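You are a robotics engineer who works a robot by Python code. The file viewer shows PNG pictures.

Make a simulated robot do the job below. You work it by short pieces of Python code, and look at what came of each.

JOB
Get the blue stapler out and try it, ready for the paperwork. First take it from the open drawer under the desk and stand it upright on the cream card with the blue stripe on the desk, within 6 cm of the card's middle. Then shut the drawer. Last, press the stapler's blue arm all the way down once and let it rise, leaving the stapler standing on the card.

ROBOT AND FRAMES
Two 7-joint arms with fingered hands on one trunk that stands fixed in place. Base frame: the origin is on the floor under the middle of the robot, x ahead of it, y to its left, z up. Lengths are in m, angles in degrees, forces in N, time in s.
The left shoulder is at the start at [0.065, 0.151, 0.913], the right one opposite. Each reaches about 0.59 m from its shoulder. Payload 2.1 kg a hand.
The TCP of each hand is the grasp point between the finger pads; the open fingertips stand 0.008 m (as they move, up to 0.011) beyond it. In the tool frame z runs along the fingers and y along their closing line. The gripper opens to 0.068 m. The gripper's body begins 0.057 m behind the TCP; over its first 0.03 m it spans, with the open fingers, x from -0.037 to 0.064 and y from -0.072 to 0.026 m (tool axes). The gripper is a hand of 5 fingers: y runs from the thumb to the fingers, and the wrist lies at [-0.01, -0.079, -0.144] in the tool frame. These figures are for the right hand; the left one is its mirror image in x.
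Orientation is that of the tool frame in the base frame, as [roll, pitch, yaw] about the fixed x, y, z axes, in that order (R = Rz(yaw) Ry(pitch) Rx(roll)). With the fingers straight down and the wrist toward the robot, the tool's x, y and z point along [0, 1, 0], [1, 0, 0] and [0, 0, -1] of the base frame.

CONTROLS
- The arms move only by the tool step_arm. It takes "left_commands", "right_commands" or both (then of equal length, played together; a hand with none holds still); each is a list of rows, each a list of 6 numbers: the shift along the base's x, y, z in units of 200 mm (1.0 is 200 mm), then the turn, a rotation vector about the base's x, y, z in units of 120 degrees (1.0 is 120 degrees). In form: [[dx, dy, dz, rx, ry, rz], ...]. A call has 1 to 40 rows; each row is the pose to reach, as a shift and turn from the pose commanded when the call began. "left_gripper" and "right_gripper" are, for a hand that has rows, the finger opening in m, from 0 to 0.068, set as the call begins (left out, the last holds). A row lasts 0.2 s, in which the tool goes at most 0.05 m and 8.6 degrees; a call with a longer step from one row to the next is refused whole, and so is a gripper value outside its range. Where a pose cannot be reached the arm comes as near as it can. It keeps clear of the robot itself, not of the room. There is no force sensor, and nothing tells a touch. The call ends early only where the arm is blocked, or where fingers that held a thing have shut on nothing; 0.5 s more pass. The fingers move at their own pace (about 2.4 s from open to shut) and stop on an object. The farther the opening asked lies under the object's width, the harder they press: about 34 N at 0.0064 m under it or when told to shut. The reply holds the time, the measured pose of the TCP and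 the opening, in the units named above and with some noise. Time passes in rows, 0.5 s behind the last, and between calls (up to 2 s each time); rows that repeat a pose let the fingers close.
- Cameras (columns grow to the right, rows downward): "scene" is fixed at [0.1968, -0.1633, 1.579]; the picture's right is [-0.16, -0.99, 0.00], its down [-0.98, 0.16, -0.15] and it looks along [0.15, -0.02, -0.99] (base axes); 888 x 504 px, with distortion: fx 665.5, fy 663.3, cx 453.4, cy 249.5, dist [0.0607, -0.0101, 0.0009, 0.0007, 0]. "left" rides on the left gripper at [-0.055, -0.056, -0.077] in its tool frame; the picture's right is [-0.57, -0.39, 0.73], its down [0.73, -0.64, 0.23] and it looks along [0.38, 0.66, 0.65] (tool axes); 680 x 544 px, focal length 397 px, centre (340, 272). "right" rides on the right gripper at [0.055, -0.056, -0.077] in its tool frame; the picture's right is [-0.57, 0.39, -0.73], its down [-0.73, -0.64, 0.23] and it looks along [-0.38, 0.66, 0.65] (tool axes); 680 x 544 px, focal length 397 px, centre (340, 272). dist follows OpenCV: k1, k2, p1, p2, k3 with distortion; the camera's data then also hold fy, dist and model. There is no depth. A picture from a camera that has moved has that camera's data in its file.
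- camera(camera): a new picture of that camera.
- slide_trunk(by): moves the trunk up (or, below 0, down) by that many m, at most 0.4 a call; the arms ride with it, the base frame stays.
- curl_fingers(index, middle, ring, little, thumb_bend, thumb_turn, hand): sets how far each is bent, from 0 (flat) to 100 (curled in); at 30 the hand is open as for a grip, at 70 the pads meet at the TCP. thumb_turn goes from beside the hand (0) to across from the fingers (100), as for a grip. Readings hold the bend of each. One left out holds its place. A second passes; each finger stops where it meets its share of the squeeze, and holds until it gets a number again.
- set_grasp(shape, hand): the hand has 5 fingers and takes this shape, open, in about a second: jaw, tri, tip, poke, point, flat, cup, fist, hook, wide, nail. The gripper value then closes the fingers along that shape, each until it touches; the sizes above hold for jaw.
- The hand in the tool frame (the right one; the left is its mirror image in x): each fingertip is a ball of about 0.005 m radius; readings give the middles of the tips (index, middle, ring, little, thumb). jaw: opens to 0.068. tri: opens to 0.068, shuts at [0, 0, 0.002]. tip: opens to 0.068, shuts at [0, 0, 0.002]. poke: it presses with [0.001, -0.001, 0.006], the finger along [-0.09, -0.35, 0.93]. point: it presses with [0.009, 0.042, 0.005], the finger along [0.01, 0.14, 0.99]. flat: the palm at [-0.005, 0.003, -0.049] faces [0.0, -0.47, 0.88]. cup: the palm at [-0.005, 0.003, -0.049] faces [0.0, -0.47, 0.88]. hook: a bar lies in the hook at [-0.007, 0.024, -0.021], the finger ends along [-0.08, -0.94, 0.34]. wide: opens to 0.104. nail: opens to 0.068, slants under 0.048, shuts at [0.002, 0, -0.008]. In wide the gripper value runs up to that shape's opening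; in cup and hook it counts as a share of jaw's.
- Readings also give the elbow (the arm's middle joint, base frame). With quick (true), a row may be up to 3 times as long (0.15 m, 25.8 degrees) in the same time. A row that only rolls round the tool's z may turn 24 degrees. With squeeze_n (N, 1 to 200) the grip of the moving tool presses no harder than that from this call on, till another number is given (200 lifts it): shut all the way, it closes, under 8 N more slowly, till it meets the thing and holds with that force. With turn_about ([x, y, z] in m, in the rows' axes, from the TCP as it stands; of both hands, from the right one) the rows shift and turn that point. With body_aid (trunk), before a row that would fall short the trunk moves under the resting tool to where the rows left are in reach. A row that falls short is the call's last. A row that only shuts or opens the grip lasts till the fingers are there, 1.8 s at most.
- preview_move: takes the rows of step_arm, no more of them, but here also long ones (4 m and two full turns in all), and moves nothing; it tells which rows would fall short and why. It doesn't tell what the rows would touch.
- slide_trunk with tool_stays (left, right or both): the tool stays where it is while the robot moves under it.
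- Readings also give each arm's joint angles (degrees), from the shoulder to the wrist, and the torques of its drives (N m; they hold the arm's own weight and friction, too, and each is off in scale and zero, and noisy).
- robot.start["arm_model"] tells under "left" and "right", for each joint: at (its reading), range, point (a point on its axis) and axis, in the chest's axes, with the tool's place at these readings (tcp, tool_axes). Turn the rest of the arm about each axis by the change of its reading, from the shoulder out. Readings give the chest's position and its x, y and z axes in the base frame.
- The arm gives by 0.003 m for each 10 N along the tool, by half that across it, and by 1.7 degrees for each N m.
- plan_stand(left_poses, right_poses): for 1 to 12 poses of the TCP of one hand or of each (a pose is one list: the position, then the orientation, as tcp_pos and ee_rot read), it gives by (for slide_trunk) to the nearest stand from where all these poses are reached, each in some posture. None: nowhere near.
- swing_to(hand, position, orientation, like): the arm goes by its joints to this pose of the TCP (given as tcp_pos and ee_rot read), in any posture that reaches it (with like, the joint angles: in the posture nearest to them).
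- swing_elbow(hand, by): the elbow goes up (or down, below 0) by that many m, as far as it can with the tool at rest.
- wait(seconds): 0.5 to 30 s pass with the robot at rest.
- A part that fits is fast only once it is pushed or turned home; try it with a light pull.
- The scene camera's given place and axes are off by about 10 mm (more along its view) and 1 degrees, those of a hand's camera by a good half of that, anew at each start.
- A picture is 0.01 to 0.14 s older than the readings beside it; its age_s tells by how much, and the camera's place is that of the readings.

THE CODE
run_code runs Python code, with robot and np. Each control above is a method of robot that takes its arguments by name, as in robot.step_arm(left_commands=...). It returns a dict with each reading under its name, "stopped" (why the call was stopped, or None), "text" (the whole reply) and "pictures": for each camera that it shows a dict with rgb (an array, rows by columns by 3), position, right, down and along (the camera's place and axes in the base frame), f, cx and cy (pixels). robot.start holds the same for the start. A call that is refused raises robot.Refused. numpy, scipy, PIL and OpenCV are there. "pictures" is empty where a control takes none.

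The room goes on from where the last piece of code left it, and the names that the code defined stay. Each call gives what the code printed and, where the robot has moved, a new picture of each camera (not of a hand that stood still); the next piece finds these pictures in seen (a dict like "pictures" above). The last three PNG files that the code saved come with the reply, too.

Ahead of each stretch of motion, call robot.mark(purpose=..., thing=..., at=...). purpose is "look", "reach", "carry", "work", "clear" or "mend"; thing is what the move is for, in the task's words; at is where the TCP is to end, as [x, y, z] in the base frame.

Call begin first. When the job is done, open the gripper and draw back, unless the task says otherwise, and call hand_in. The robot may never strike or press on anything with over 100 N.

Request:
begin()

```text
The code runs in /workdir/runs/start0.
t: 0.0
left_tcp_pos: [0.3, -0.0203, 1.0165]
left_ee_rot: [-180.0, -0.1, 90.1]
left_opening: 0.0677
left_shape: jaw
left_bend: [30.0, 30.0, 30.0, 30.0, 30.0, 97.0]
left_fingertips: [[-0.0042, 0.0382, 0.0029], [0.007, 0.0397, 0.0028], [0.0178, 0.0391, -0.0001], [0.0282, 0.0366, -0.0127], [-0.0001, -0.0386, 0.0007]]
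left_joint angles: [140.9, 10.2, -64.9, 90.4, 92.6, -115.5, 81.3]
left_joint torques: [4.23, 0.24, 2.68, -1.15, -0.2, 0.05, 0.03]
left_elbow: [0.2248, 0.1686, 1.0603]
right_tcp_pos: [0.2321, -0.3134, 0.9404]
right_ee_rot: [-179.9, 0.0, 90.0]
right_opening: 0.0678
right_shape: jaw
right_bend: [30.0, 30.0, 30.0, 30.0, 30.0, 97.0]
right_fingertips: [[0.0048, 0.0375, 0.0025], [-0.0064, 0.0392, 0.0035], [-0.0181, 0.0389, 0.0002], [-0.0276, 0.0373, -0.0112], [-0.0001, -0.0394, 0.001]]
right_joint angles: [-8.4, 82.0, 84.4, 119.3, 99.9, -115.7, 23.7]
right_joint torques: [1.3, 3.9, 1.21, -0.44, -0.04, 0.17, 0.05]
right_elbow: [0.065, -0.3696, 0.9076]
trunk travel left (down, up): [-0.156, 0.748]
chest position: [0.0478, -0.0022, 0.9163]
chest axes: [[0.9791, 0.0004, -0.2035], [0.0, 1.0, 0.002], [0.2035, -0.0019, 0.9791]]
at 0 s; pictures: scene, right, left
```

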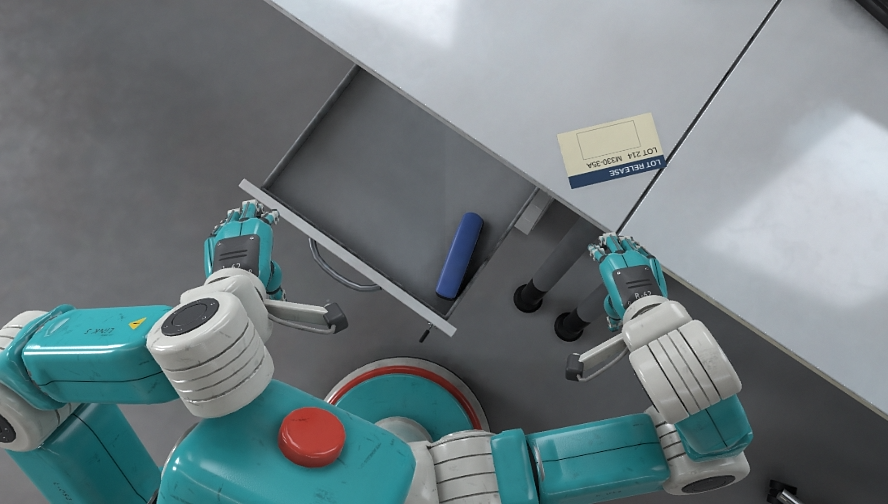

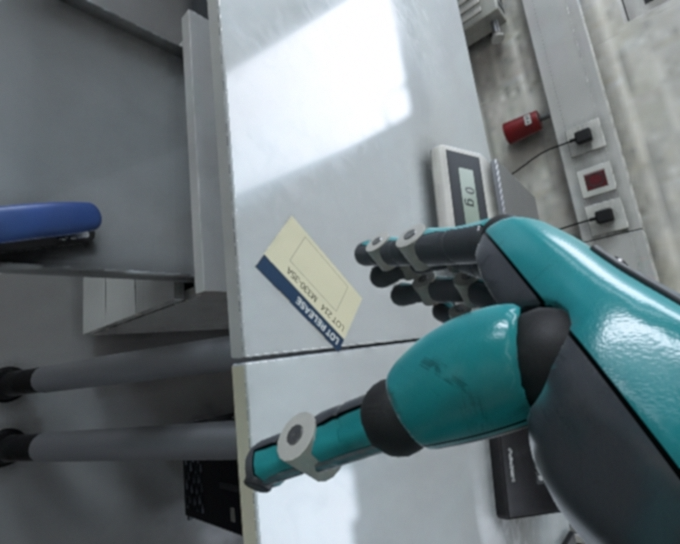

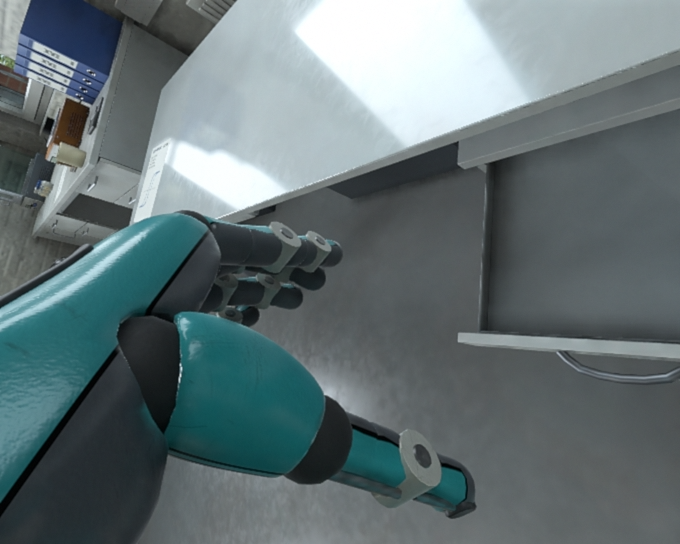

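```python
from PIL import Image
import json
S=robot.start
print(S.keys())
for k,p in S['pictures'].items():
    print(k,{a:(b if a!='rgb' else b.shape) for a,b in p.items()})
    Image.fromarray(p['rgb']).save(f'start_{k}.png')
print(S['arm_model'])
def crop(p,box,name,s=4):
    im=Image.fromarray(p['rgb']).crop(box)
    im=im.resize((im.width*s,im.height*s),Image.BICUBIC); im.save(name)
P0=S['pictures']
crop(P0['scene'],(380,160,580,360),'c1.png',5)
crop(P0['right'],(0,150,240,350),'c2.png',4)
crop(P0['scene'],(220,40,700,360),'c3.png',2)
```

```text
dict_keys(['stopped', 'text', 't', 'left_tcp_pos', 'left_ee_rot', 'left_opening', 'left_shape', 'left_bend', 'left_fingertips', 'left_joint angles', 'left_joint torques', 'left_elbow', 'right_tcp_pos', 'right_ee_rot', 'right_opening', 'right_shape', 'right_bend', 'right_fingertips', 'right_joint angles', 'right_joint torques', 'right_elbow', 'trunk travel left (down, up)', 'chest position', 'chest axes', 'pictures', 'arm_model'])
scene {'position': array([ 0.1968, -0.1633,  1.579 ]), 'right': array([-0.1619, -0.9868,  0.    ]), 'down': array([-0.9759,  0.1601, -0.1481]), 'along': array([ 0.1461, -0.024 , -0.989 ]), 'f': 665.5, 'cx': 453.4, 'cy': 249.5, 'fy': 663.3, 'dist': array([ 0.0607, -0.0101,  0.0009,  0.0007,  0.    ]), 'model': 'radial', 'age_s': 0.02, 'rgb': (504, 888, 3)}
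right {'position': array([ 0.1759, -0.2571,  1.0172]), 'right': array([ 0.3878, -0.5673,  0.7265]), 'down': array([-0.6404, -0.7326, -0.2303]), 'along': array([ 0.6628, -0.376 , -0.6475]), 'f': 397.0, 'cx': 340.0, 'cy': 272.0, 'age_s': 0.039, 'rgb': (544, 680, 3)}
left {'position': array([ 0.2443, -0.0746,  1.093 ]), 'right': array([-0.387 , -0.5655, -0.7282]), 'down': array([-0.6414,  0.7325, -0.228 ]), 'along': array([ 0.6624,  0.3789, -0.6463]), 'f': 397.0, 'cx': 340.0, 'cy': 272.0, 'age_s': 0.025, 'rgb': (544, 680, 3)}
{'left': {'at': [140.87, 10.24, -64.92, 90.44, 92.58, -115.46, 81.31], 'range': [[-66.0, 170.0], [-23.0, 147.0], [-147.0, 147.0], [2.0, 144.0], [-164.0, 164.0], [-115.0, 115.0], [-172.0, 172.0]], 'point': [[0.0164, 0.0935, -0.0005], [0.0165, 0.1527, -0.0006], [0.057, 0.1644, 0.0496], [0.1457, 0.1692, 0.1766], [0.1462, 0.116, 0.221], [0.1142, -0.0063, 0.2741], [0.1556, -0.0063, 0.238]], 'axis': [[-0.0004, -1.0, 0.0019], [-0.7781, 0.0015, 0.6281], [-0.6182, -0.1789, -0.7654], [0.7519, -0.4184, -0.5095], [0.2338, 0.8918, -0.3872], [-0.6496, -0.153, -0.7447], [-0.7537, 0.001, 0.6572]], 'slides': [False, False, False, False, False, False, False], 'tcp': [0.2214, -0.0164, 0.1497], 'tool_axes': [[-0.0005, 1.0, -0.0021], [0.9785, 0.001, 0.2064], [0.2064, -0.002, -0.9785]]}, 'right': {'at': [-8.4, 82.04, 84.45, 119.31, 99.9, -115.73, 23.75], 'range': [[-66.0, 170.0], [-23.0, 147.0], [-147.0, 147.0], [2.0, 144.0], [-164.0, 164.0], [-115.0, 115.0], [-172.0, 172.0]], 'point': [[0.0164, -0.0899, -0.0001], [0.0164, -0.149, 0.0], [0.015, -0.2139, -0.0088], [0.0179, -0.3688, -0.0051], [0.0343, -0.3688, 0.0622], [0.0639, -0.3186, 0.1863], [0.1053, -0.3188, 0.1502]], 'axis': [[-0.0004, -1.0, 0.0019], [-0.9898, 0.0007, 0.1422], [-0.0201, -0.9906, -0.1352], [-0.9716, -0.0126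, 0.2364], [0.2155, 0.3662, 0.9052], [0.2635, -0.9144, 0.3072], [0.7535, -0.0038, -0.6575]], 'slides': [False, False, False, False, False, False, False], 'tcp': [0.1711, -0.3094, 0.0619], 'tool_axes': [[0.0014, 1.0, -0.0042], [0.9785, -0.0005, 0.2061], [0.2061, -0.0044, -0.9785]]}}
at 0 s; pictures: c1.png, c2.png, c3.png
```

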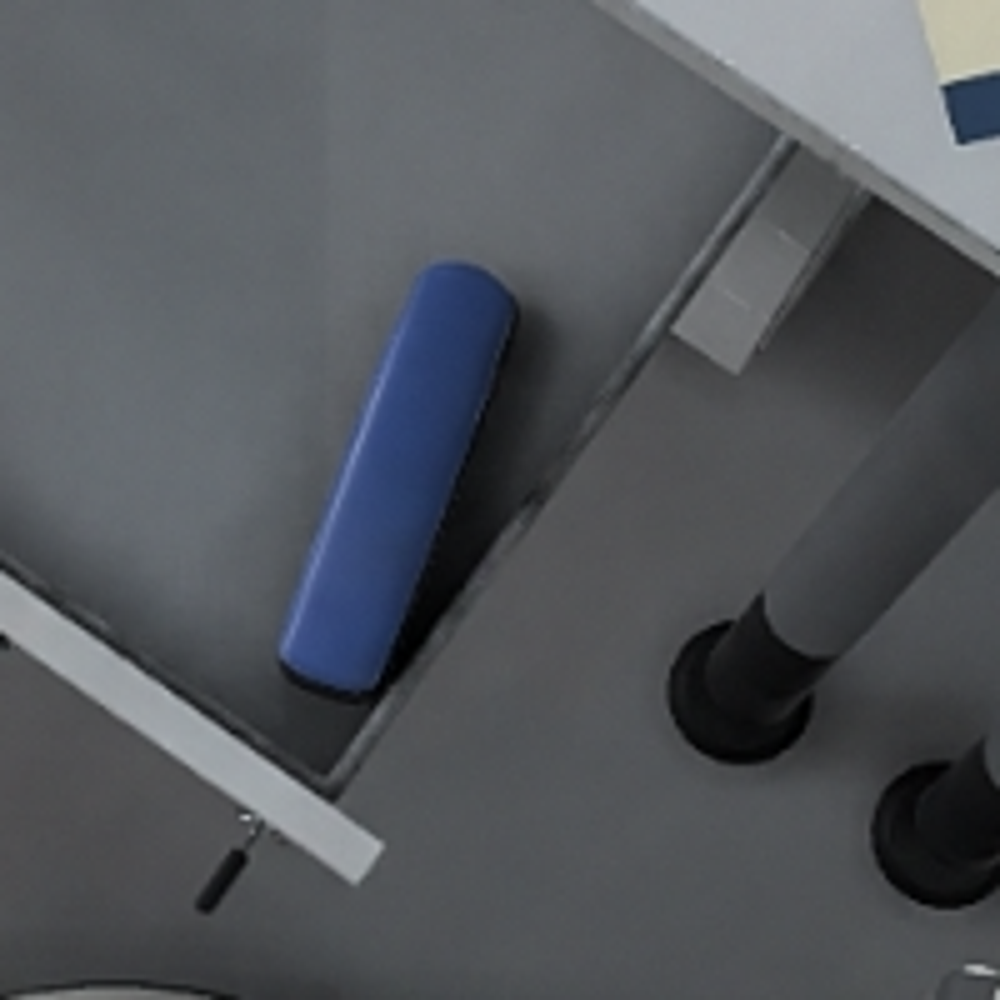

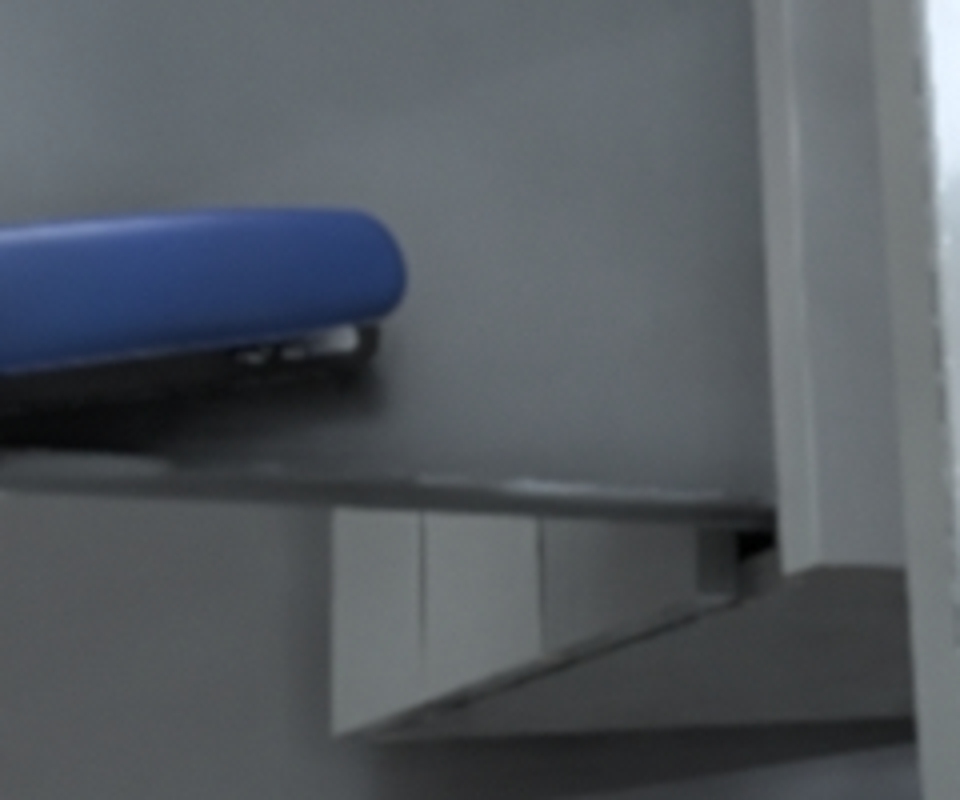

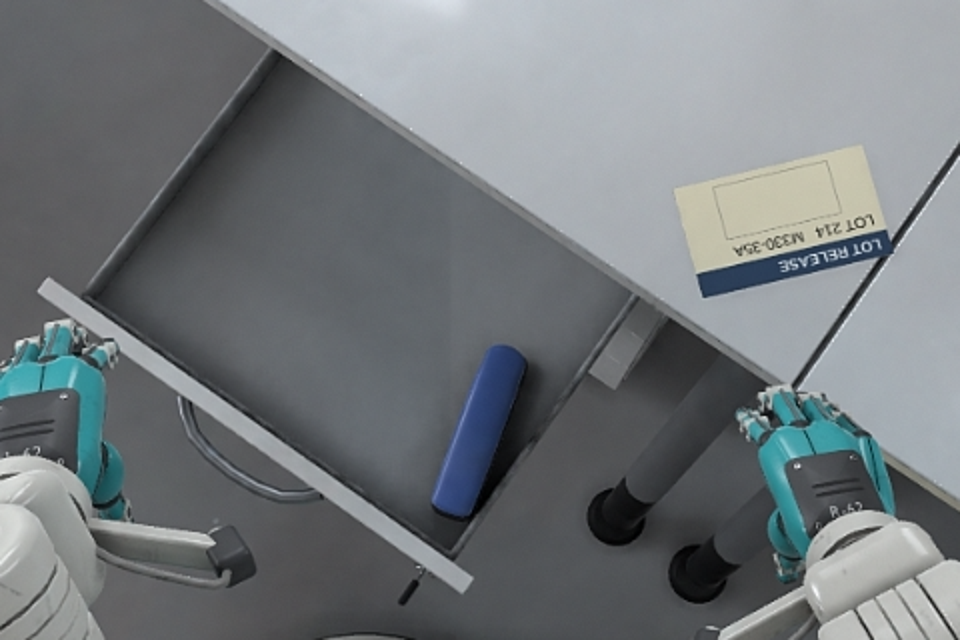

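```python
import cv2
from scipy.spatial.transform import Rotation as Rot
def ray(p,u,v):
    if 'dist' in p and p['dist'] is not None:
        K=np.array([[p['f'],0,p['cx']],[0,p.get('fy',p['f']),p['cy']],[0,0,1]])
        x,y=cv2.undistortPoints(np.array([[[u,v]]],float),K,np.array(p['dist'],float))[0,0]
    else:
        x,y=(u-p['cx'])/p['f'],(v-p['cy'])/p['f']
    d=x*np.array(p['right'])+y*np.array(p['down'])+np.array(p['along'])
    return np.array(p['position']),d/np.linalg.norm(d)
def onz(p,u,v,z):
    o,d=ray(p,u,v); return o+d*(z-o[2])/d[2]
def tri(*obs):
    A=np.zeros((3,3));b=np.zeros(3);R=[]
    for p,u,v in obs:
        o,d=ray(p,u,v);M=np.eye(3)-np.outer(d,d);A+=M;b+=M@o;R.append((o,M))
    X=np.linalg.solve(A,b)
    return X,[float(np.linalg.norm(M@(X-o))) for o,M in R]
def proj(p,X):
    X=np.atleast_2d(X)-p['position']
    c=np.stack([X@p['right'],X@p['down'],X@p['along']],1)
    K=np.array([[p['f'],0,p['cx']],[0,p.get('fy',p['f']),p['cy']],[0,0,1]])
    d=np.array(p.get('dist',np.zeros(5)),float)
    return cv2.projectPoints(c,np.zeros(3),np.zeros(3),K,d)[0][:,0]
np.set_printoptions(precision=4,suppress=True)
crop(P0['right'],(230,190,390,370),'c1.png',5)
crop(P0['scene'],(540,95,700,255),'c2.png',5)
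crop(P0['left'],(430,100,680,400),'c3.png',3)
```

```text
at 0 s; pictures: c1.png, c2.png, c3.png
```

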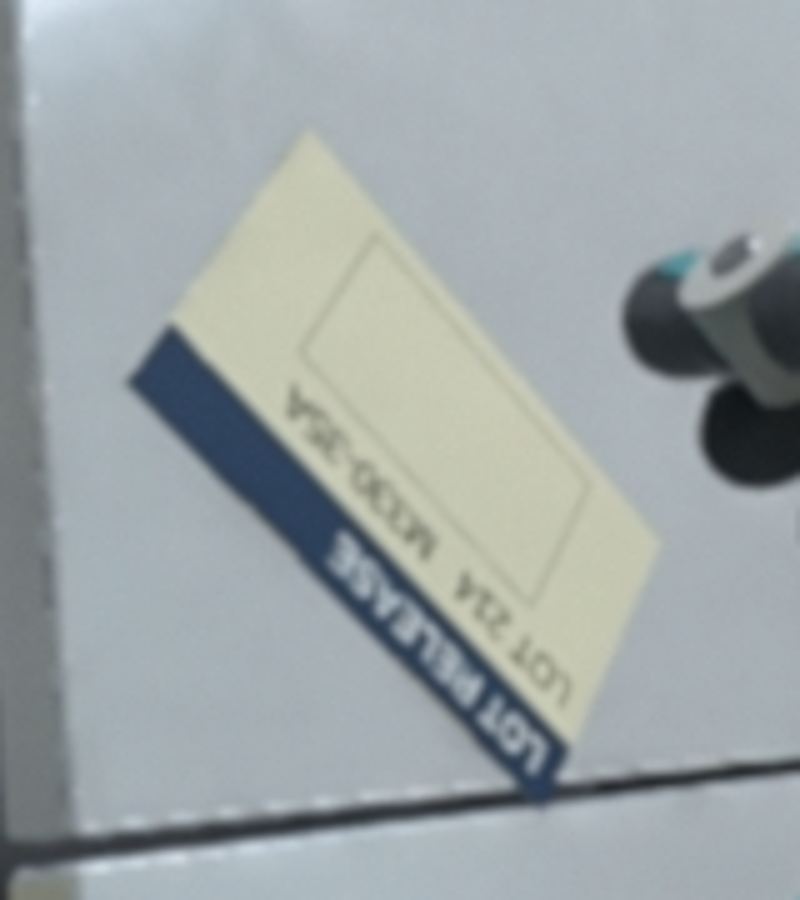

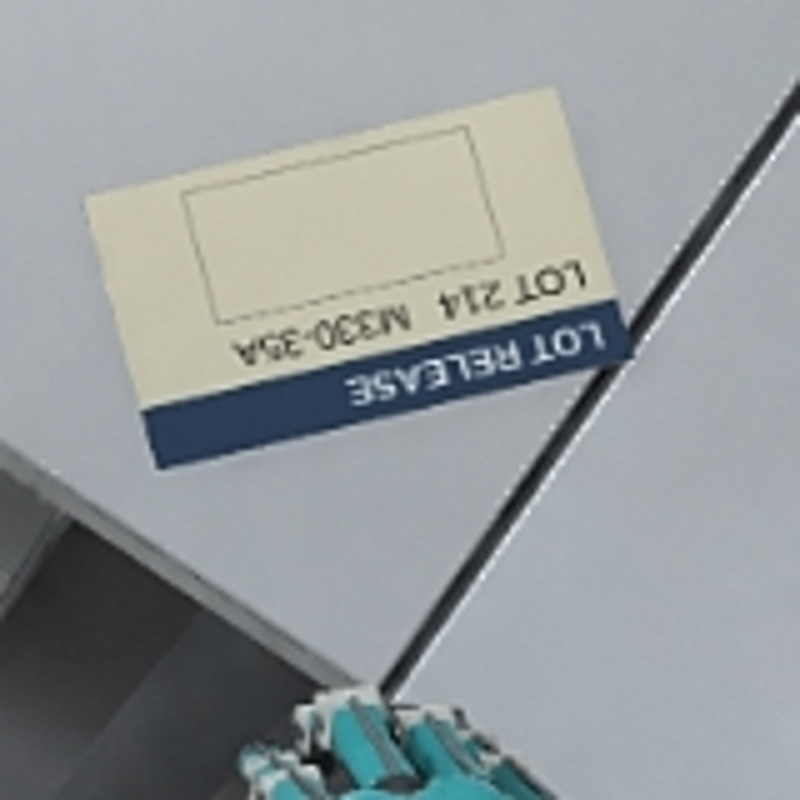

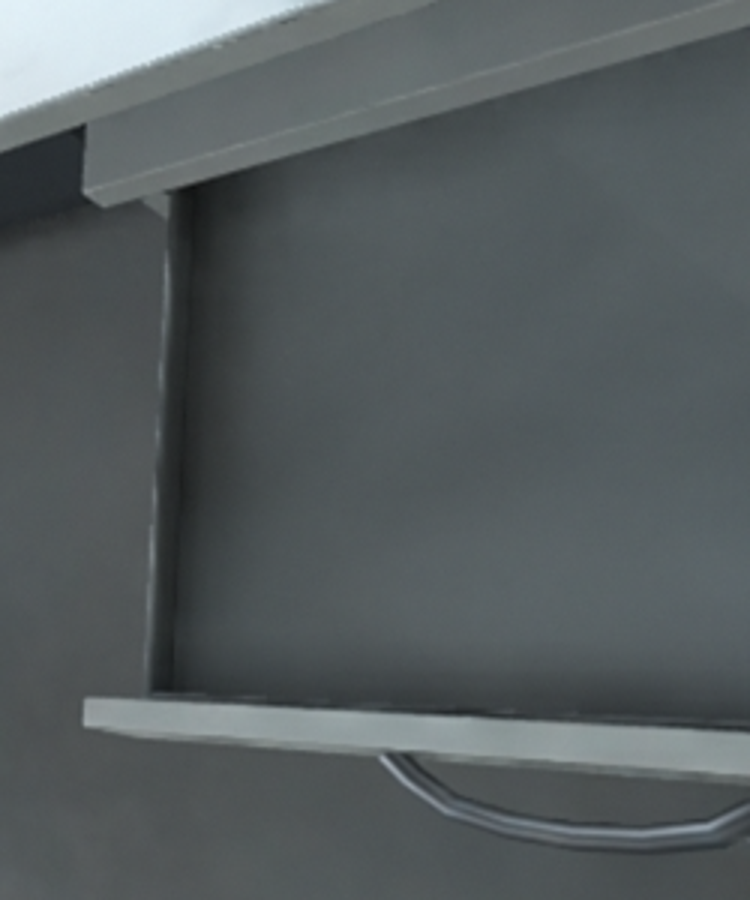

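```python
sc,rc,lc=P0['scene'],P0['right'],P0['left']
def uv(x0,y0,s,a,b): return (x0+a/s-0.5,y0+b/s-0.5)
cs=[uv(540,95,5,*q) for q in [(84,198),(555,88),(636,358),(158,470)]]
cr=[uv(230,190,5,*q) for q in [(309,126),(662,541),(543,808),(126,382)]]
C=[]
for a,b in zip(cs,cr):
    X,e=tri((sc,*a),(rc,*b));C.append(X);print('card',X,e)
C=np.array(C);print(C.mean(0),[np.linalg.norm(C[i]-C[(i+1)%4]) for i in range(4)])
print('front left inner',tri((sc,*uv(220,40,2,49,277)),(lc,*uv(430,100,3,85,698))))
print('front left outer',tri((sc,*uv(220,40,2,38,292)),(lc,*uv(430,100,3,84,726))))
print('wall left',tri((sc,*uv(220,40,2,83,295)),(lc,*uv(430,100,3,150,693))))
print('stapler nose',tri((sc,*uv(380,160,5,478,270)),(rc,*uv(0,150,4,405,265))))
crop(sc,(225,165,405,305),'c1.png',5)
crop(rc,(0,0,260,480),'c2.png',2)
```

```text
card [ 0.4477 -0.3367  0.7472] [0.0025334895619450984, 0.0025334895619451956]
card [ 0.4599 -0.4628  0.7412] [0.003959855333115048, 0.003959855333114818]
card [ 0.3867 -0.4689  0.739 ] [0.00482478453405756, 0.004824784534057637]
card [ 0.3734 -0.3414  0.749 ] [0.002866391811328173, 0.0028663918113281455]
[ 0.4169 -0.4025  0.7441] [np.float64(0.12676538281571412), np.float64(0.07348823800884507), np.float64(0.12853081440988448), np.float64(0.07451982775868521)]
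front left inner (array([0.5133, 0.1177, 0.5573]), [5.408475661563979e-05, 5.408475661561909e-05])
front left outer (array([0.5022, 0.1269, 0.5588]), [0.0002099779775253013, 0.00020997797752520672])
wall left (array([0.5011, 0.0977, 0.5362]), [0.0009190966336242166, 0.0009190966336241619])
stapler nose (array([ 0.3947, -0.2287,  0.5752]), [0.0010116049515331727, 0.0010116049515332733])
at 0 s; pictures: c1.png, c2.png
```

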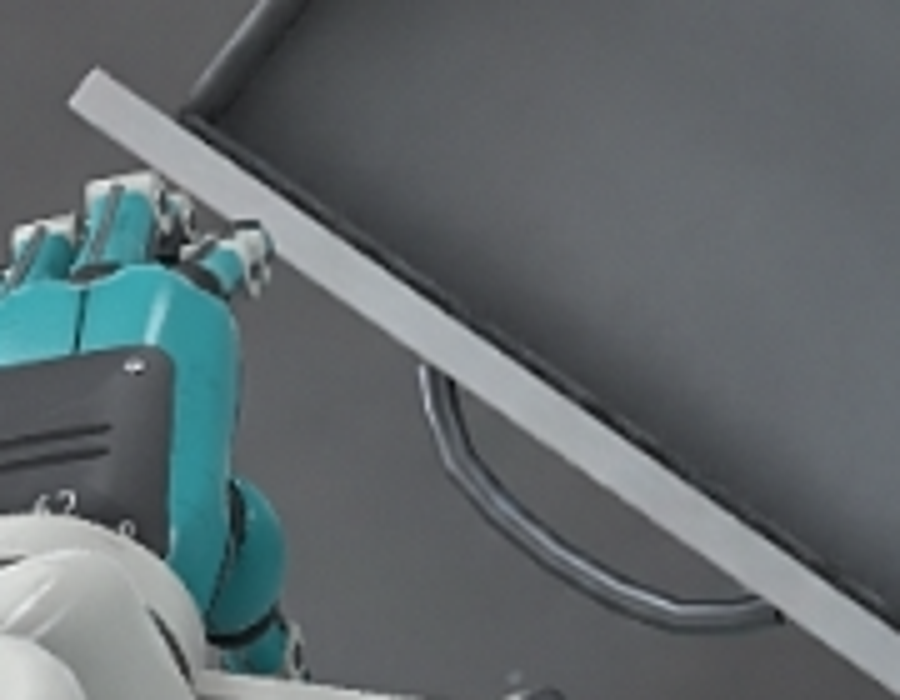

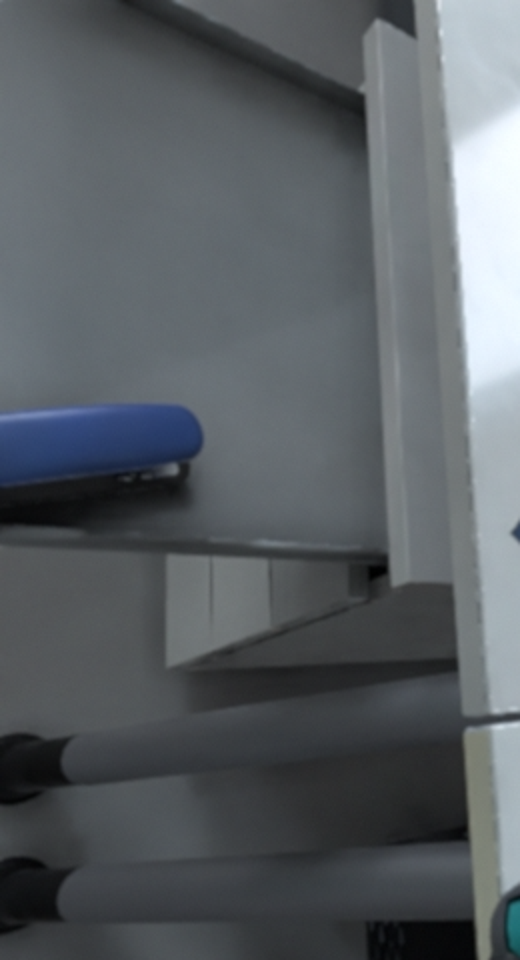

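```python
for q in [(272,0),(540,184),(614,232)]: print('desk edge',onz(sc,*q,0.744))
for q in [(219,0),(245,356)]: print('desk edge r',onz(rc,*q,0.744))
for q in [(680,47),(430,139),(240,210)]: print('desk edge l',onz(lc,*q,0.744))
for q in [(384,847),(357,886)]: print('front right',onz(sc,*uv(380,160,5,*q),0.558))
for q in [(335,785),(790,135)]: print('wall right',onz(sc,*uv(380,160,5,*q),0.536))
for z in (0.50,0.54):
  for q in [(474,268),(325,692)]: print('stapler',onz(sc,*uv(380,160,5,*q),z))
  print('r nose',onz(rc,*uv(0,150,4,405,265),z))
print('ped top left',tri((rc,189,10),(lc,*uv(430,100,3,84,190))))
print('ped floor',tri((rc,*uv(0,150,4,333,738)),(sc,*uv(380,160,5,738,375))))
print('feet',tri((rc,5,383),(sc,528,298)),tri((rc,3,446),(sc,569,327)))
print(robot.plan_stand(right_poses=[[0.335,-0.20,0.50,180,0,151],[0.417,-0.40,0.77,180,0,95],[0.335,-0.20,0.82,180,0,151]]))
```

```text
desk edge [ 0.6912 -0.0001  0.744 ]
desk edge [ 0.3864 -0.3072  0.744 ]
desk edge [ 0.3094 -0.3883  0.744 ]
desk edge r [ 0.5537 -0.1423  0.744 ]
desk edge r [ 0.3123 -0.3812  0.744 ]
desk edge l [ 0.4568 -0.2339  0.744 ]
desk edge l [ 0.6192 -0.0721  0.744 ]
desk edge l [0.9468 0.2578 0.744 ]
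front right [ 0.2259 -0.1726  0.558 ]
front right [ 0.2156 -0.1626  0.558 ]
wall right [ 0.248  -0.1608  0.536 ]
wall right [ 0.4303 -0.3384  0.536 ]
stapler [ 0.4108 -0.2334  0.5   ]
stapler [ 0.28   -0.1624  0.5   ]
r nose [ 0.4313 -0.2229  0.5   ]
stapler [ 0.4029 -0.2308  0.54  ]
stapler [ 0.2769 -0.1624  0.54  ]
r nose [ 0.4115 -0.2255  0.54  ]
ped top left (array([ 0.722 , -0.0683,  0.5669]), [0.0007896142311337341, 0.000789614231133745])
ped floor (array([ 0.4139, -0.3564,  0.1427]), [0.006434682478334934, 0.006434682478335026])
feet (array([ 0.2676, -0.3193,  0.2706]), [0.005758150045020996, 0.005758150045020866]) (array([ 0.1983, -0.3415,  0.524 ]), [0.007198243559096479, 0.00719824355909639])
{'stopped': None, 'text': 'by: -0.1', 'by': -0.1, 'pictures': {}}
at 0 s; pictures: scene
```

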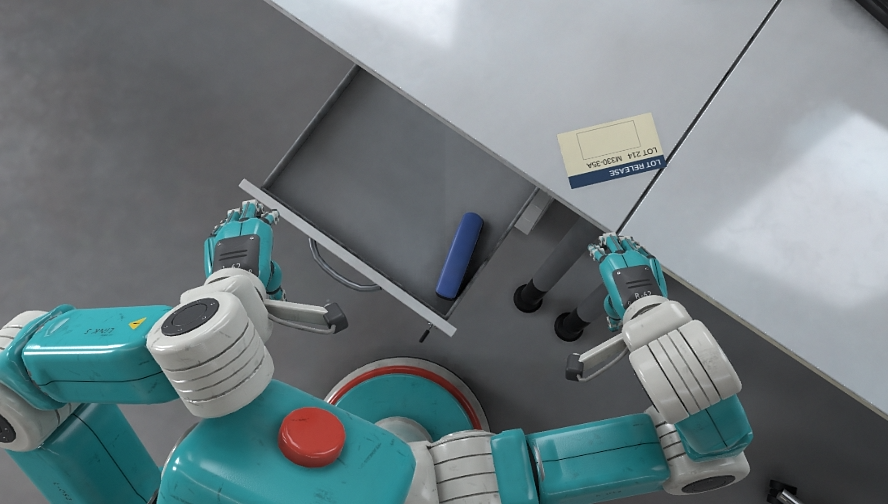

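```python
from scipy.spatial.transform import Slerp
def R_(e): return Rot.from_euler('xyz',e,degrees=True)
cmd={'right':[np.array(S['right_tcp_pos'],float),R_(S['right_ee_rot'])],'left':[np.array(S['left_tcp_pos'],float),R_(S['left_ee_rot'])]}
def rows_for(wps,hand='right',step=0.03,ang=7.0,start=None):
    p0,r0=start or cmd[hand]; p,r=p0,r0; rows=[]
    for w in wps:
        q=np.array(w[0],float); rq=r if w[1] is None else (w[1] if isinstance(w[1],Rot) else R_(w[1]))
        st=w[2] if len(w)>2 else step
        dv=(rq*r.inv()).as_rotvec()
        n=max(1,int(np.ceil(np.linalg.norm(q-p)/st-1e-6)),int(np.ceil(np.degrees(np.linalg.norm(dv))/ang-1e-6)))
        for i in range(1,n+1):
            t=i/n; pp=p+(q-p)*t; rr=Rot.from_rotvec(dv*t)*r
            rows.append(list((pp-p0)/0.2)+list(np.degrees((rr*r0.inv()).as_rotvec())/120))
        p,r=q,rq
    return [[float(x) for x in row] for row in rows],p,r
def prev(wps,hand='right',**k):
    rows,p,r=rows_for(wps,hand,**k)
    o=robot.preview_move(**{hand+'_commands':rows}); print(len(rows),o['text']); return o
prev([([0.31,-0.21,0.80],[180,0,151]),([0.34,-0.197,0.66],None),([0.34,-0.197,0.50],None)])
for z in (0.56,0.53,0.50,0.47):
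    print(z,robot.plan_stand(right_poses=[[0.34,-0.197,z,180,0,151]])['text'])
print(robot.plan_stand(right_poses=[[0.417,-0.40,0.77,180,0,95]])['text'])
```

```text
20 right hand would fall short: row 16, 17, 18, 19, 20 (row 16: joint 1, 5 at its end (1 is at the shoulder); short by 0.007 m and 0.0 degrees; another posture of the arm reaches the last pose; with body_aid the robot looks for a place from which the rows are in reach)
right fingertips at the last pose, as now bent (base frame): [[0.354, -0.16, 0.499], [0.364, -0.165, 0.498], [0.374, -0.17, 0.501], [0.381, -0.177, 0.513], [0.32, -0.23, 0.5]]
0.56 by: -0.1
0.53 by: -0.1
0.5 by: -0.1
0.47 by: -0.1
by: 0.0
at 0 s; pictures: scene
```

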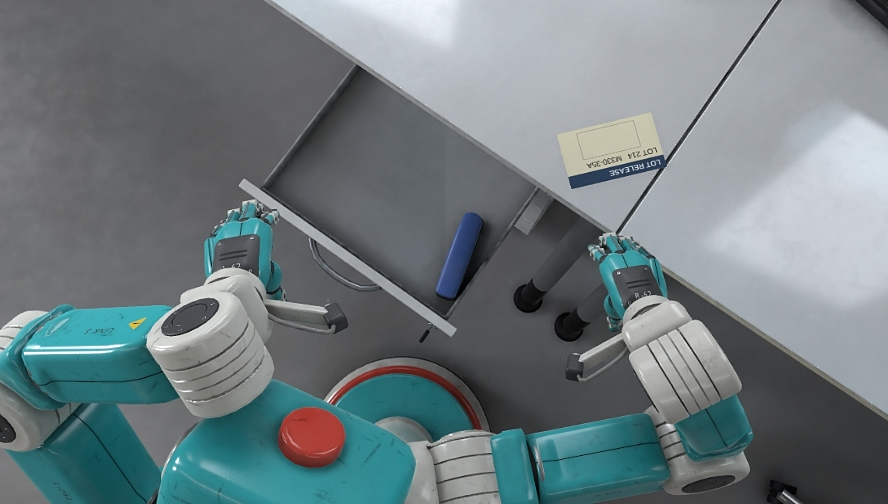

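```python
from scipy.optimize import least_squares
AM=S['arm_model']
def fk(q,hand='right',cp=None,ca=None):
    m=AM[hand]; cp=np.array(CH[0] if cp is None else cp); ca=np.array(CH[1] if ca is None else ca).T
    R=np.eye(3);t=np.zeros(3);pts=[]
    for i in range(7):
        p=np.array(m['point'][i]);a=np.array(m['axis'][i]);a=a/np.linalg.norm(a)
        pts.append(R@p+t)
        Ri=Rot.from_rotvec(a*np.radians(q[i]-m['at'][i])).as_matrix()
        t=R@(p-Ri@p)+t;R=R@Ri
    tcp=R@np.array(m['tcp'])+t; T=R@np.array(m['tool_axes']).T
    return cp+ca@tcp, ca@T, cp+np.array(pts)@ca.T
CH=(S['chest position'],S['chest axes'])
print(fk(S['right_joint angles']))
def ik(p,rot,q0,hand='right',w=0.0003,**k):
    rg=np.array(AM[hand]['range']);Rm=(rot if isinstance(rot,Rot) else R_(rot))
    q0=np.clip(q0,rg[:,0]+.1,rg[:,1]-.1)
    def f(q):
        a,T,_=fk(q,hand,**k)
        return np.r_[(a-p)*10,(Rot.from_matrix(T)*Rm.inv()).as_rotvec()*2,(q-q0)*w]
    r=least_squares(f,q0,bounds=(rg[:,0],rg[:,1]))
    return r.x,np.linalg.norm(r.fun[:3])/10,np.degrees(np.linalg.norm(r.fun[3:6])/2)
for dz in (0,-0.1,-0.15):
    q=np.array(S['right_joint angles']);cp=np.array(CH[0])+[0,0,dz]
    print('dz',dz)
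    for p,e in [([0.31,-0.21,0.80],[180,0,151]),([0.34,-0.197,0.66],[180,0,151]),([0.34,-0.197,0.58],[180,0,151]),([0.34,-0.197,0.50],[180,0,151]),([0.33,-0.197,0.66],[180,0,151]),([0.33,-0.197,0.82],[180,0,151]),([0.417,-0.40,0.77],[180,0,95])]:
        q,e1,e2=ik(np.array(p),e,q,cp=cp);pts=fk(q,cp=cp)[2]
        print(p,q.round(0),round(e1,4),round(e2,1),'elb',pts[3].round(3),'wr',pts[5].round(3))
```

```text
(array([ 0.228 , -0.3117,  0.9413]), array([[-0.0001,  1.    ,  0.0023],
       [ 1.    ,  0.0001, -0.002 ],
       [-0.0019,  0.0023, -1.    ]]), array([[ 0.0638, -0.0921,  0.9127],
       [ 0.0639, -0.1512,  0.9127],
       [ 0.0607, -0.2161,  0.9042],
       [ 0.0643, -0.371 ,  0.9068],
       [ 0.0941, -0.3712,  0.9693],
       [ 0.1484, -0.3213,  1.0849],
       [ 0.1816, -0.3214,  1.0411]]))
dz 0
[0.31, -0.21, 0.8] [-40.  93.  59. 119. 114. -64. -33.] 0.0 0.0 elb [ 0.097 -0.368  0.922] wr [ 0.28  -0.284  0.944]
[0.34, -0.197, 0.66] [-66. 111.  45. 106. 119. -27. -52.] 0.0 0.0 elb [ 0.16  -0.349  0.916] wr [ 0.31  -0.271  0.804]
[0.34, -0.197, 0.58] [-66. 127.  24. 100. 164.  -8. -91.] 0.0244 4.6 elb [ 0.206 -0.319  0.92 ] wr [ 0.303 -0.26   0.753]
[0.34, -0.197, 0.5] [-66. 147.   2.  99.  90.  23.  -3.] 0.0808 5.9 elb [ 0.249 -0.269  0.928] wr [ 0.291 -0.259  0.729]
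[0.33, -0.197, 0.66] [-44. 147.  -7. 109.  66.  28.  23.] 0.0 0.0 elb [ 0.228 -0.273  0.994] wr [ 0.3   -0.271  0.804]
[0.33, -0.197, 0.82] [ -3. 147. -11. 115.  14.  38.  86.] 0.0 0.0 elb [ 0.134 -0.274  1.081] wr [ 0.3   -0.271  0.964]
[0.417, -0.4, 0.77] [-35. 137. -16.  65.  25.  35. 110.] 0.0 0.0 elb [ 0.192 -0.306  1.001] wr [ 0.339 -0.417  0.914]
dz -0.1
[0.31, -0.21, 0.8] [-35. 101.  76. 109. 125. -81. -26.] 0.0 0.0 elb [ 0.115 -0.361  0.853] wr [ 0.28  -0.284  0.944]
[0.34, -0.197, 0.66] [-56. 102.  62. 113. 113. -51. -36.] 0.0 0.0 elb [ 0.129 -0.361  0.827] wr [ 0.31  -0.271  0.804]
[0.34, -0.197, 0.58] [-66. 107.  51. 108. 114. -33. -46.] 0.0 0.0 elb [ 0.149 -0.354  0.815] wr [ 0.31  -0.271  0.724]
[0.34, -0.197, 0.5] [-66. 125.  26. 100. 164. -11. -92.] 0.0111 2.2 elb [ 0.2   -0.324  0.82 ] wr [ 0.307 -0.265  0.657]
[0.33, -0.197, 0.66] [-14. 129.  -1. 116. 164. -27. -75.] 0.0 0.0 elb [ 0.146 -0.321  0.926] wr [ 0.3   -0.271  0.804]
[0.33, -0.197, 0.82] [  7. 134.   9. 102. 164. -61. -56.] 0.0 0.0 elb [ 0.1   -0.305  0.966] wr [ 0.3   -0.271  0.964]
[0.417, -0.4, 0.77] [-21. 132.  -1.  55. 164. -52. -40.] 0.0 0.0 elb [ 0.163 -0.315  0.921] wr [ 0.339 -0.417  0.914]
dz -0.15
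[0.31, -0.21, 0.8] [-33. 108.  84.  99. 128. -90. -24.] 0.0 0.0 elb [ 0.13  -0.351  0.825] wr [ 0.28  -0.284  0.944]
[0.34, -0.197, 0.66] [-52. 102.  71. 112. 116. -62. -32.] 0.0 0.0 elb [ 0.128 -0.36   0.786] wr [ 0.31  -0.271  0.804]
[0.34, -0.197, 0.58] [-64. 102.  64. 112. 111. -46. -38.] 0.0 0.0 elb [ 0.133 -0.36   0.769] wr [ 0.31  -0.271  0.724]
[0.34, -0.197, 0.5] [-66. 113.  42. 104. 124. -24. -56.] 0.0 0.0 elb [ 0.166 -0.346  0.766] wr [ 0.31  -0.271  0.644]
[0.33, -0.197, 0.66] [-37. 101.  55. 115. 117. -60. -32.] 0.0 0.0 elb [ 0.119 -0.362  0.792] wr [ 0.3   -0.271  0.804]
[0.33, -0.197, 0.82] [-21. 117.  67.  90. 135. -86. -28.] 0.0 0.0 elb [ 0.138 -0.334  0.859] wr [ 0.3   -0.271  0.964]
[0.417, -0.4, 0.77] [-35. 123.  54.  41. 119. -75. -26.] 0.0 0.0 elb [ 0.171 -0.324  0.846] wr [ 0.339 -0.417  0.914]
at 0 s; pictures: none, as the robot has not moved
```

```python
def show(o,hand='right'):
    print('stopped',o['stopped'])
    for k in ('t',hand+'_tcp_pos',hand+'_ee_rot',hand+'_opening',hand+'_bend',hand+'_fingertips',hand+'_joint angles',hand+'_joint torques',hand+'_elbow','chest position','chest axes','trunk travel left (down, up)'):
        print(' ',k,o.get(k))
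robot.mark(purpose='reach',thing='blue stapler',at=[0.34,-0.197,0.52])
o=robot.slide_trunk(by=-0.15);print(o['text']);O1=o
```

```text
t: 2.4
left_tcp_pos: [0.2986, -0.0198, 0.8671]
left_ee_rot: [-180.0, -0.2, 90.0]
left_opening: 0.0677
left_shape: jaw
left_bend: [30.0, 30.0, 30.0, 30.0, 30.0, 97.0]
left_fingertips: [[-0.0042, 0.0382, 0.0029], [0.007, 0.0397, 0.0028], [0.0178, 0.0391, -0.0001], [0.0282, 0.0366, -0.0127], [-0.0001, -0.0386, 0.0007]]
left_joint angles: [153.6, 10.9, -65.0, 94.4, 99.7, -115.6, 87.2]
left_joint torques: [3.31, 0.8, 2.04, -1.47, -0.27, 0.06, 0.01]
left_elbow: [0.2439, 0.1695, 0.9192]
right_tcp_pos: [0.2331, -0.3129, 0.7909]
right_ee_rot: [-179.8, -0.1, 90.0]
right_opening: 0.0678
right_shape: jaw
right_bend: [30.0, 30.0, 30.0, 30.0, 30.0, 97.0]
right_fingertips: [[0.0048, 0.0375, 0.0025], [-0.0064, 0.0392, 0.0035], [-0.0181, 0.0389, 0.0002], [-0.0276, 0.0373, -0.0112], [-0.0001, -0.0394, 0.001]]
right_joint angles: [-33.5, 78.3, 120.7, 120.9, 106.9, -116.0, 23.2]
right_joint torques: [0.1, 1.97, 0.72, -0.22, -0.15, 0.26, 0.01]
right_elbow: [0.067, -0.3704, 0.7582]
trunk travel left (down, up): [-0.006, 0.898]
chest position: [0.0783, -0.0022, 0.7663]
chest axes: [[0.9415, 0.0006, -0.3371], [0.0, 1.0, 0.0019], [0.3371, -0.0018, 0.9415]]
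at 2 s; pictures: scene, right, left
```

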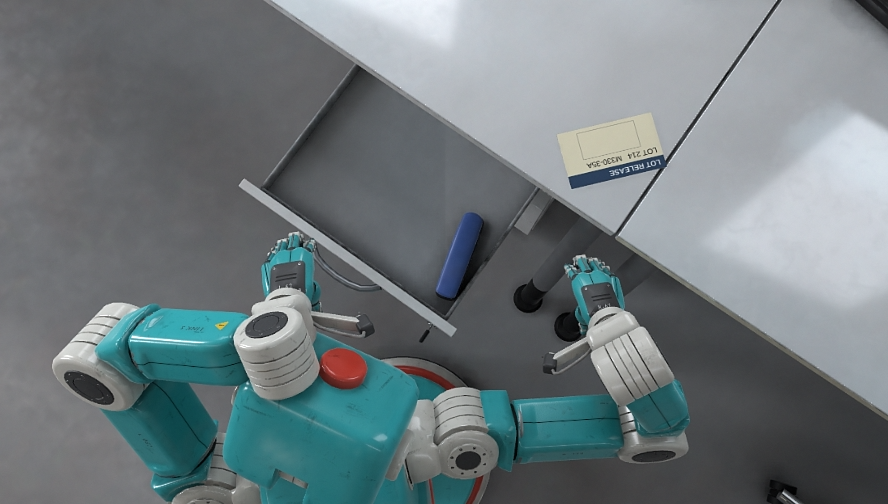

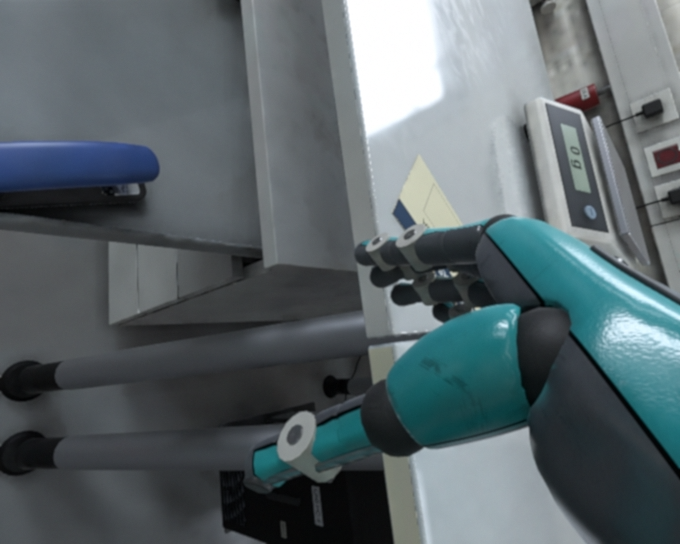

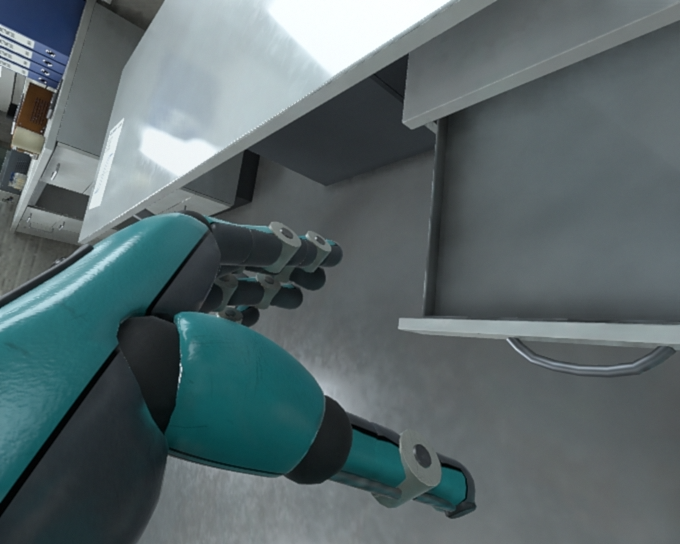

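```python
P1={k:dict(v) for k,v in seen.items()}
CH=(o['chest position'],o['chest axes'])
def sync(o,hand='right'): cmd[hand]=[np.array(o[hand+'_tcp_pos'],float),R_(o[hand+'_ee_rot'])]
sync(o);sync(o,'left')
prev([([0.33,-0.205,0.68],[180,0,151]),([0.34,-0.197,0.62],None),([0.34,-0.197,0.49],None),([0.33,-0.197,0.82],None),([0.417,-0.40,0.80],[180,0,95])],step=0.04)
crop(P1['right'],(0,110,300,340),'c1.png',4)
crop(P1['left'],(380,40,680,400),'c2.png',3)
print(tri((rc,*uv(0,150,4,405,265)),(P1['right'],159,167)))
print(tri((rc,*cr[0]),(P1['right'],419,154)))
```

```text
32 every row is in reach
right fingertips at the last pose, as now bent (base frame): [[0.453, -0.392, 0.798], [0.454, -0.403, 0.797], [0.455, -0.414, 0.8], [0.454, -0.424, 0.812], [0.376, -0.403, 0.799]]
(array([ 0.4193, -0.2276,  0.5247]), [0.0030582430164564473, 0.0030582430164564534])
(array([ 0.458 , -0.3393,  0.7361]), [0.0021202899196769444, 0.0021202899196766972])
at 2 s; pictures: scene, c1.png, c2.png
```

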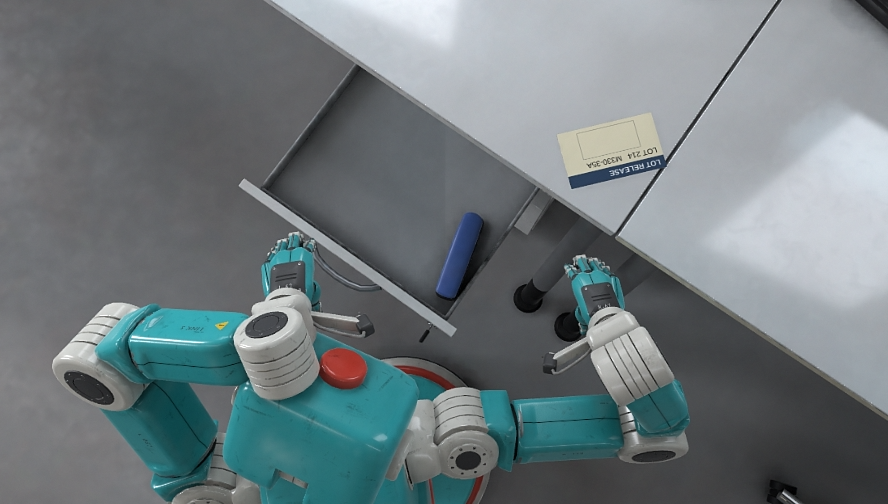

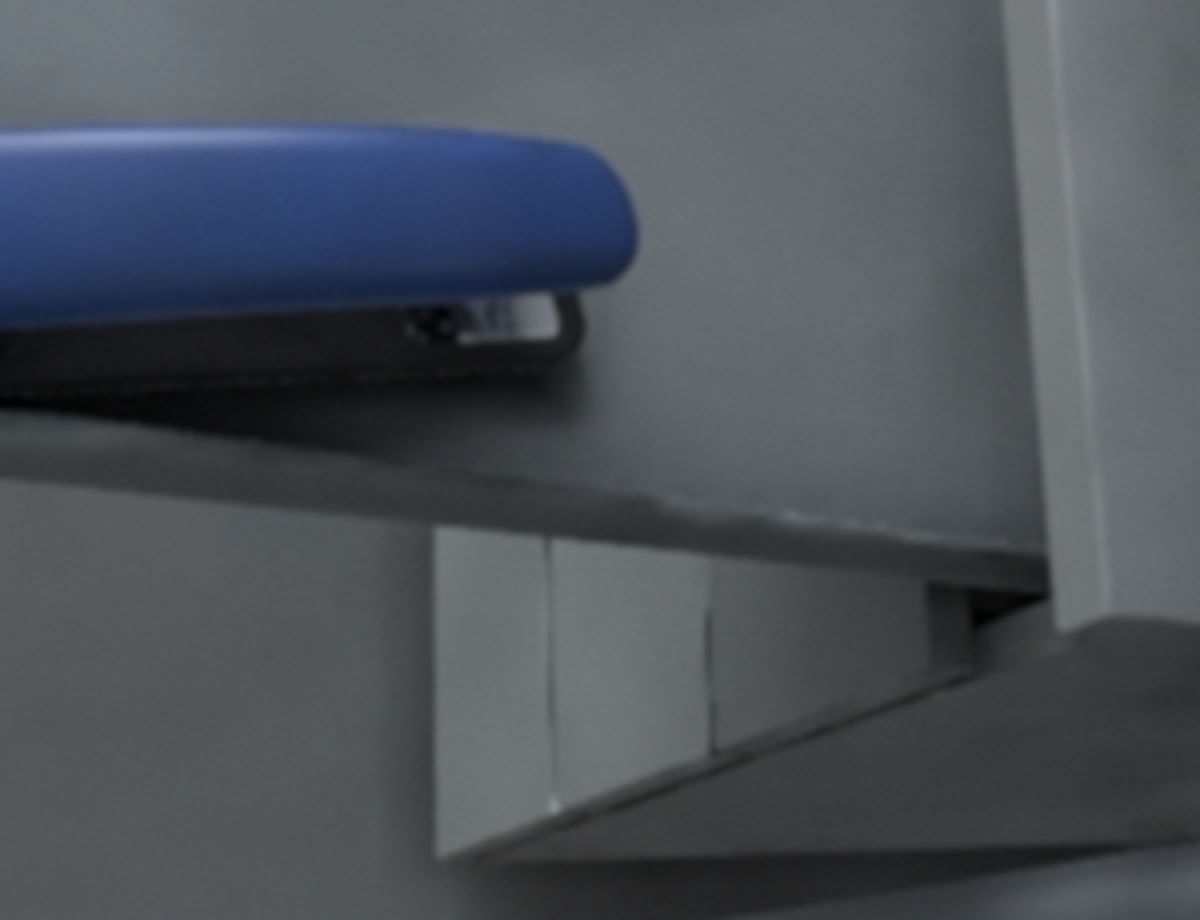

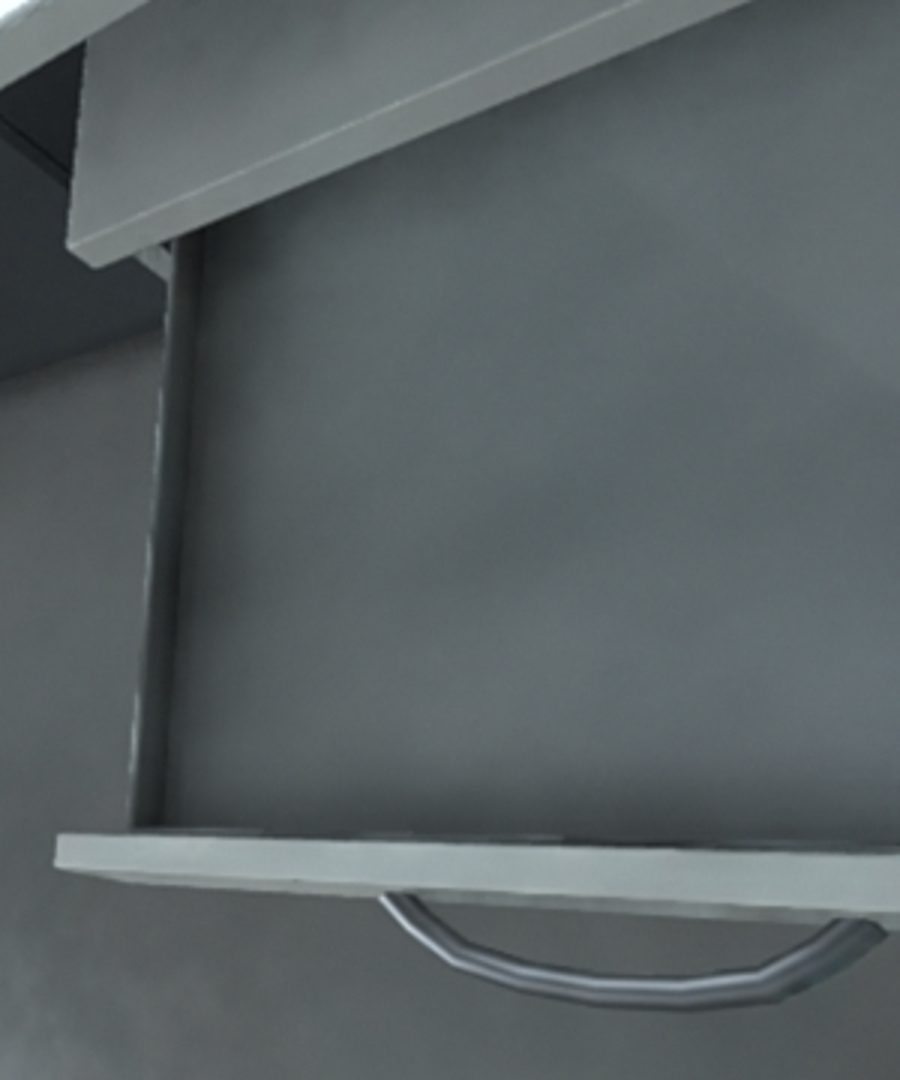

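```python
def go(wps,hand='right',grip=None,step=0.03,ang=7.0,hold=0,quiet=False,**kw):
    global CH,last
    rows,p,r=rows_for(wps,hand,step,ang)
    rows+= [rows[-1]]*hold
    a={hand+'_commands':rows}
    if grip is not None: a[hand+'_gripper']=grip
    o=robot.step_arm(**a,**kw); last=o
    cmd[hand]=[p,r]; CH=(o['chest position'],o['chest axes'])
    if not quiet: print('rows',len(rows),'cmd',p); show(o,hand)
    if o['stopped']: print(o['text'])
    return o
robot.mark(purpose='reach',thing='blue stapler',at=[0.34,-0.197,0.52])
o=go([([0.315,-0.215,0.71],[180,0,145]),([0.337,-0.195,0.63],[180,0,151])],grip=0.056);O2=o
```

```text
rows 11 cmd [ 0.337 -0.195  0.63 ]
stopped None
  t 5.1
  right_tcp_pos [0.3344, -0.1965, 0.6294]
  right_ee_rot [179.9, 0.2, 151.0]
  right_opening 0.0554
  right_bend [37.0, 37.0, 37.0, 38.0, 37.0, 98.0]
  right_fingertips [[0.0043, 0.0326, 0.0023], [-0.0068, 0.0336, 0.0028], [-0.0179, 0.0326, 0.0004], [-0.0275, 0.0335, -0.01], [0.0004, -0.0328, 0.0029]]
  right_joint angles [-52.2, 91.6, 75.4, 125.1, 109.1, -59.0, -28.7]
  right_joint torques [2.66, 0.52, 2.29, -0.29, 0.16, 0.07, 0.03]
  right_elbow [0.1275, -0.3688, 0.7637]
  chest position [0.0791, -0.0001, 0.7666]
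  chest axes [[0.9412, 0.0006, -0.3378], [0.0, 1.0, 0.0018], [0.3378, -0.0017, 0.9412]]
  trunk travel left (down, up) [-0.006, 0.898]
at 5 s; pictures: scene, right
```

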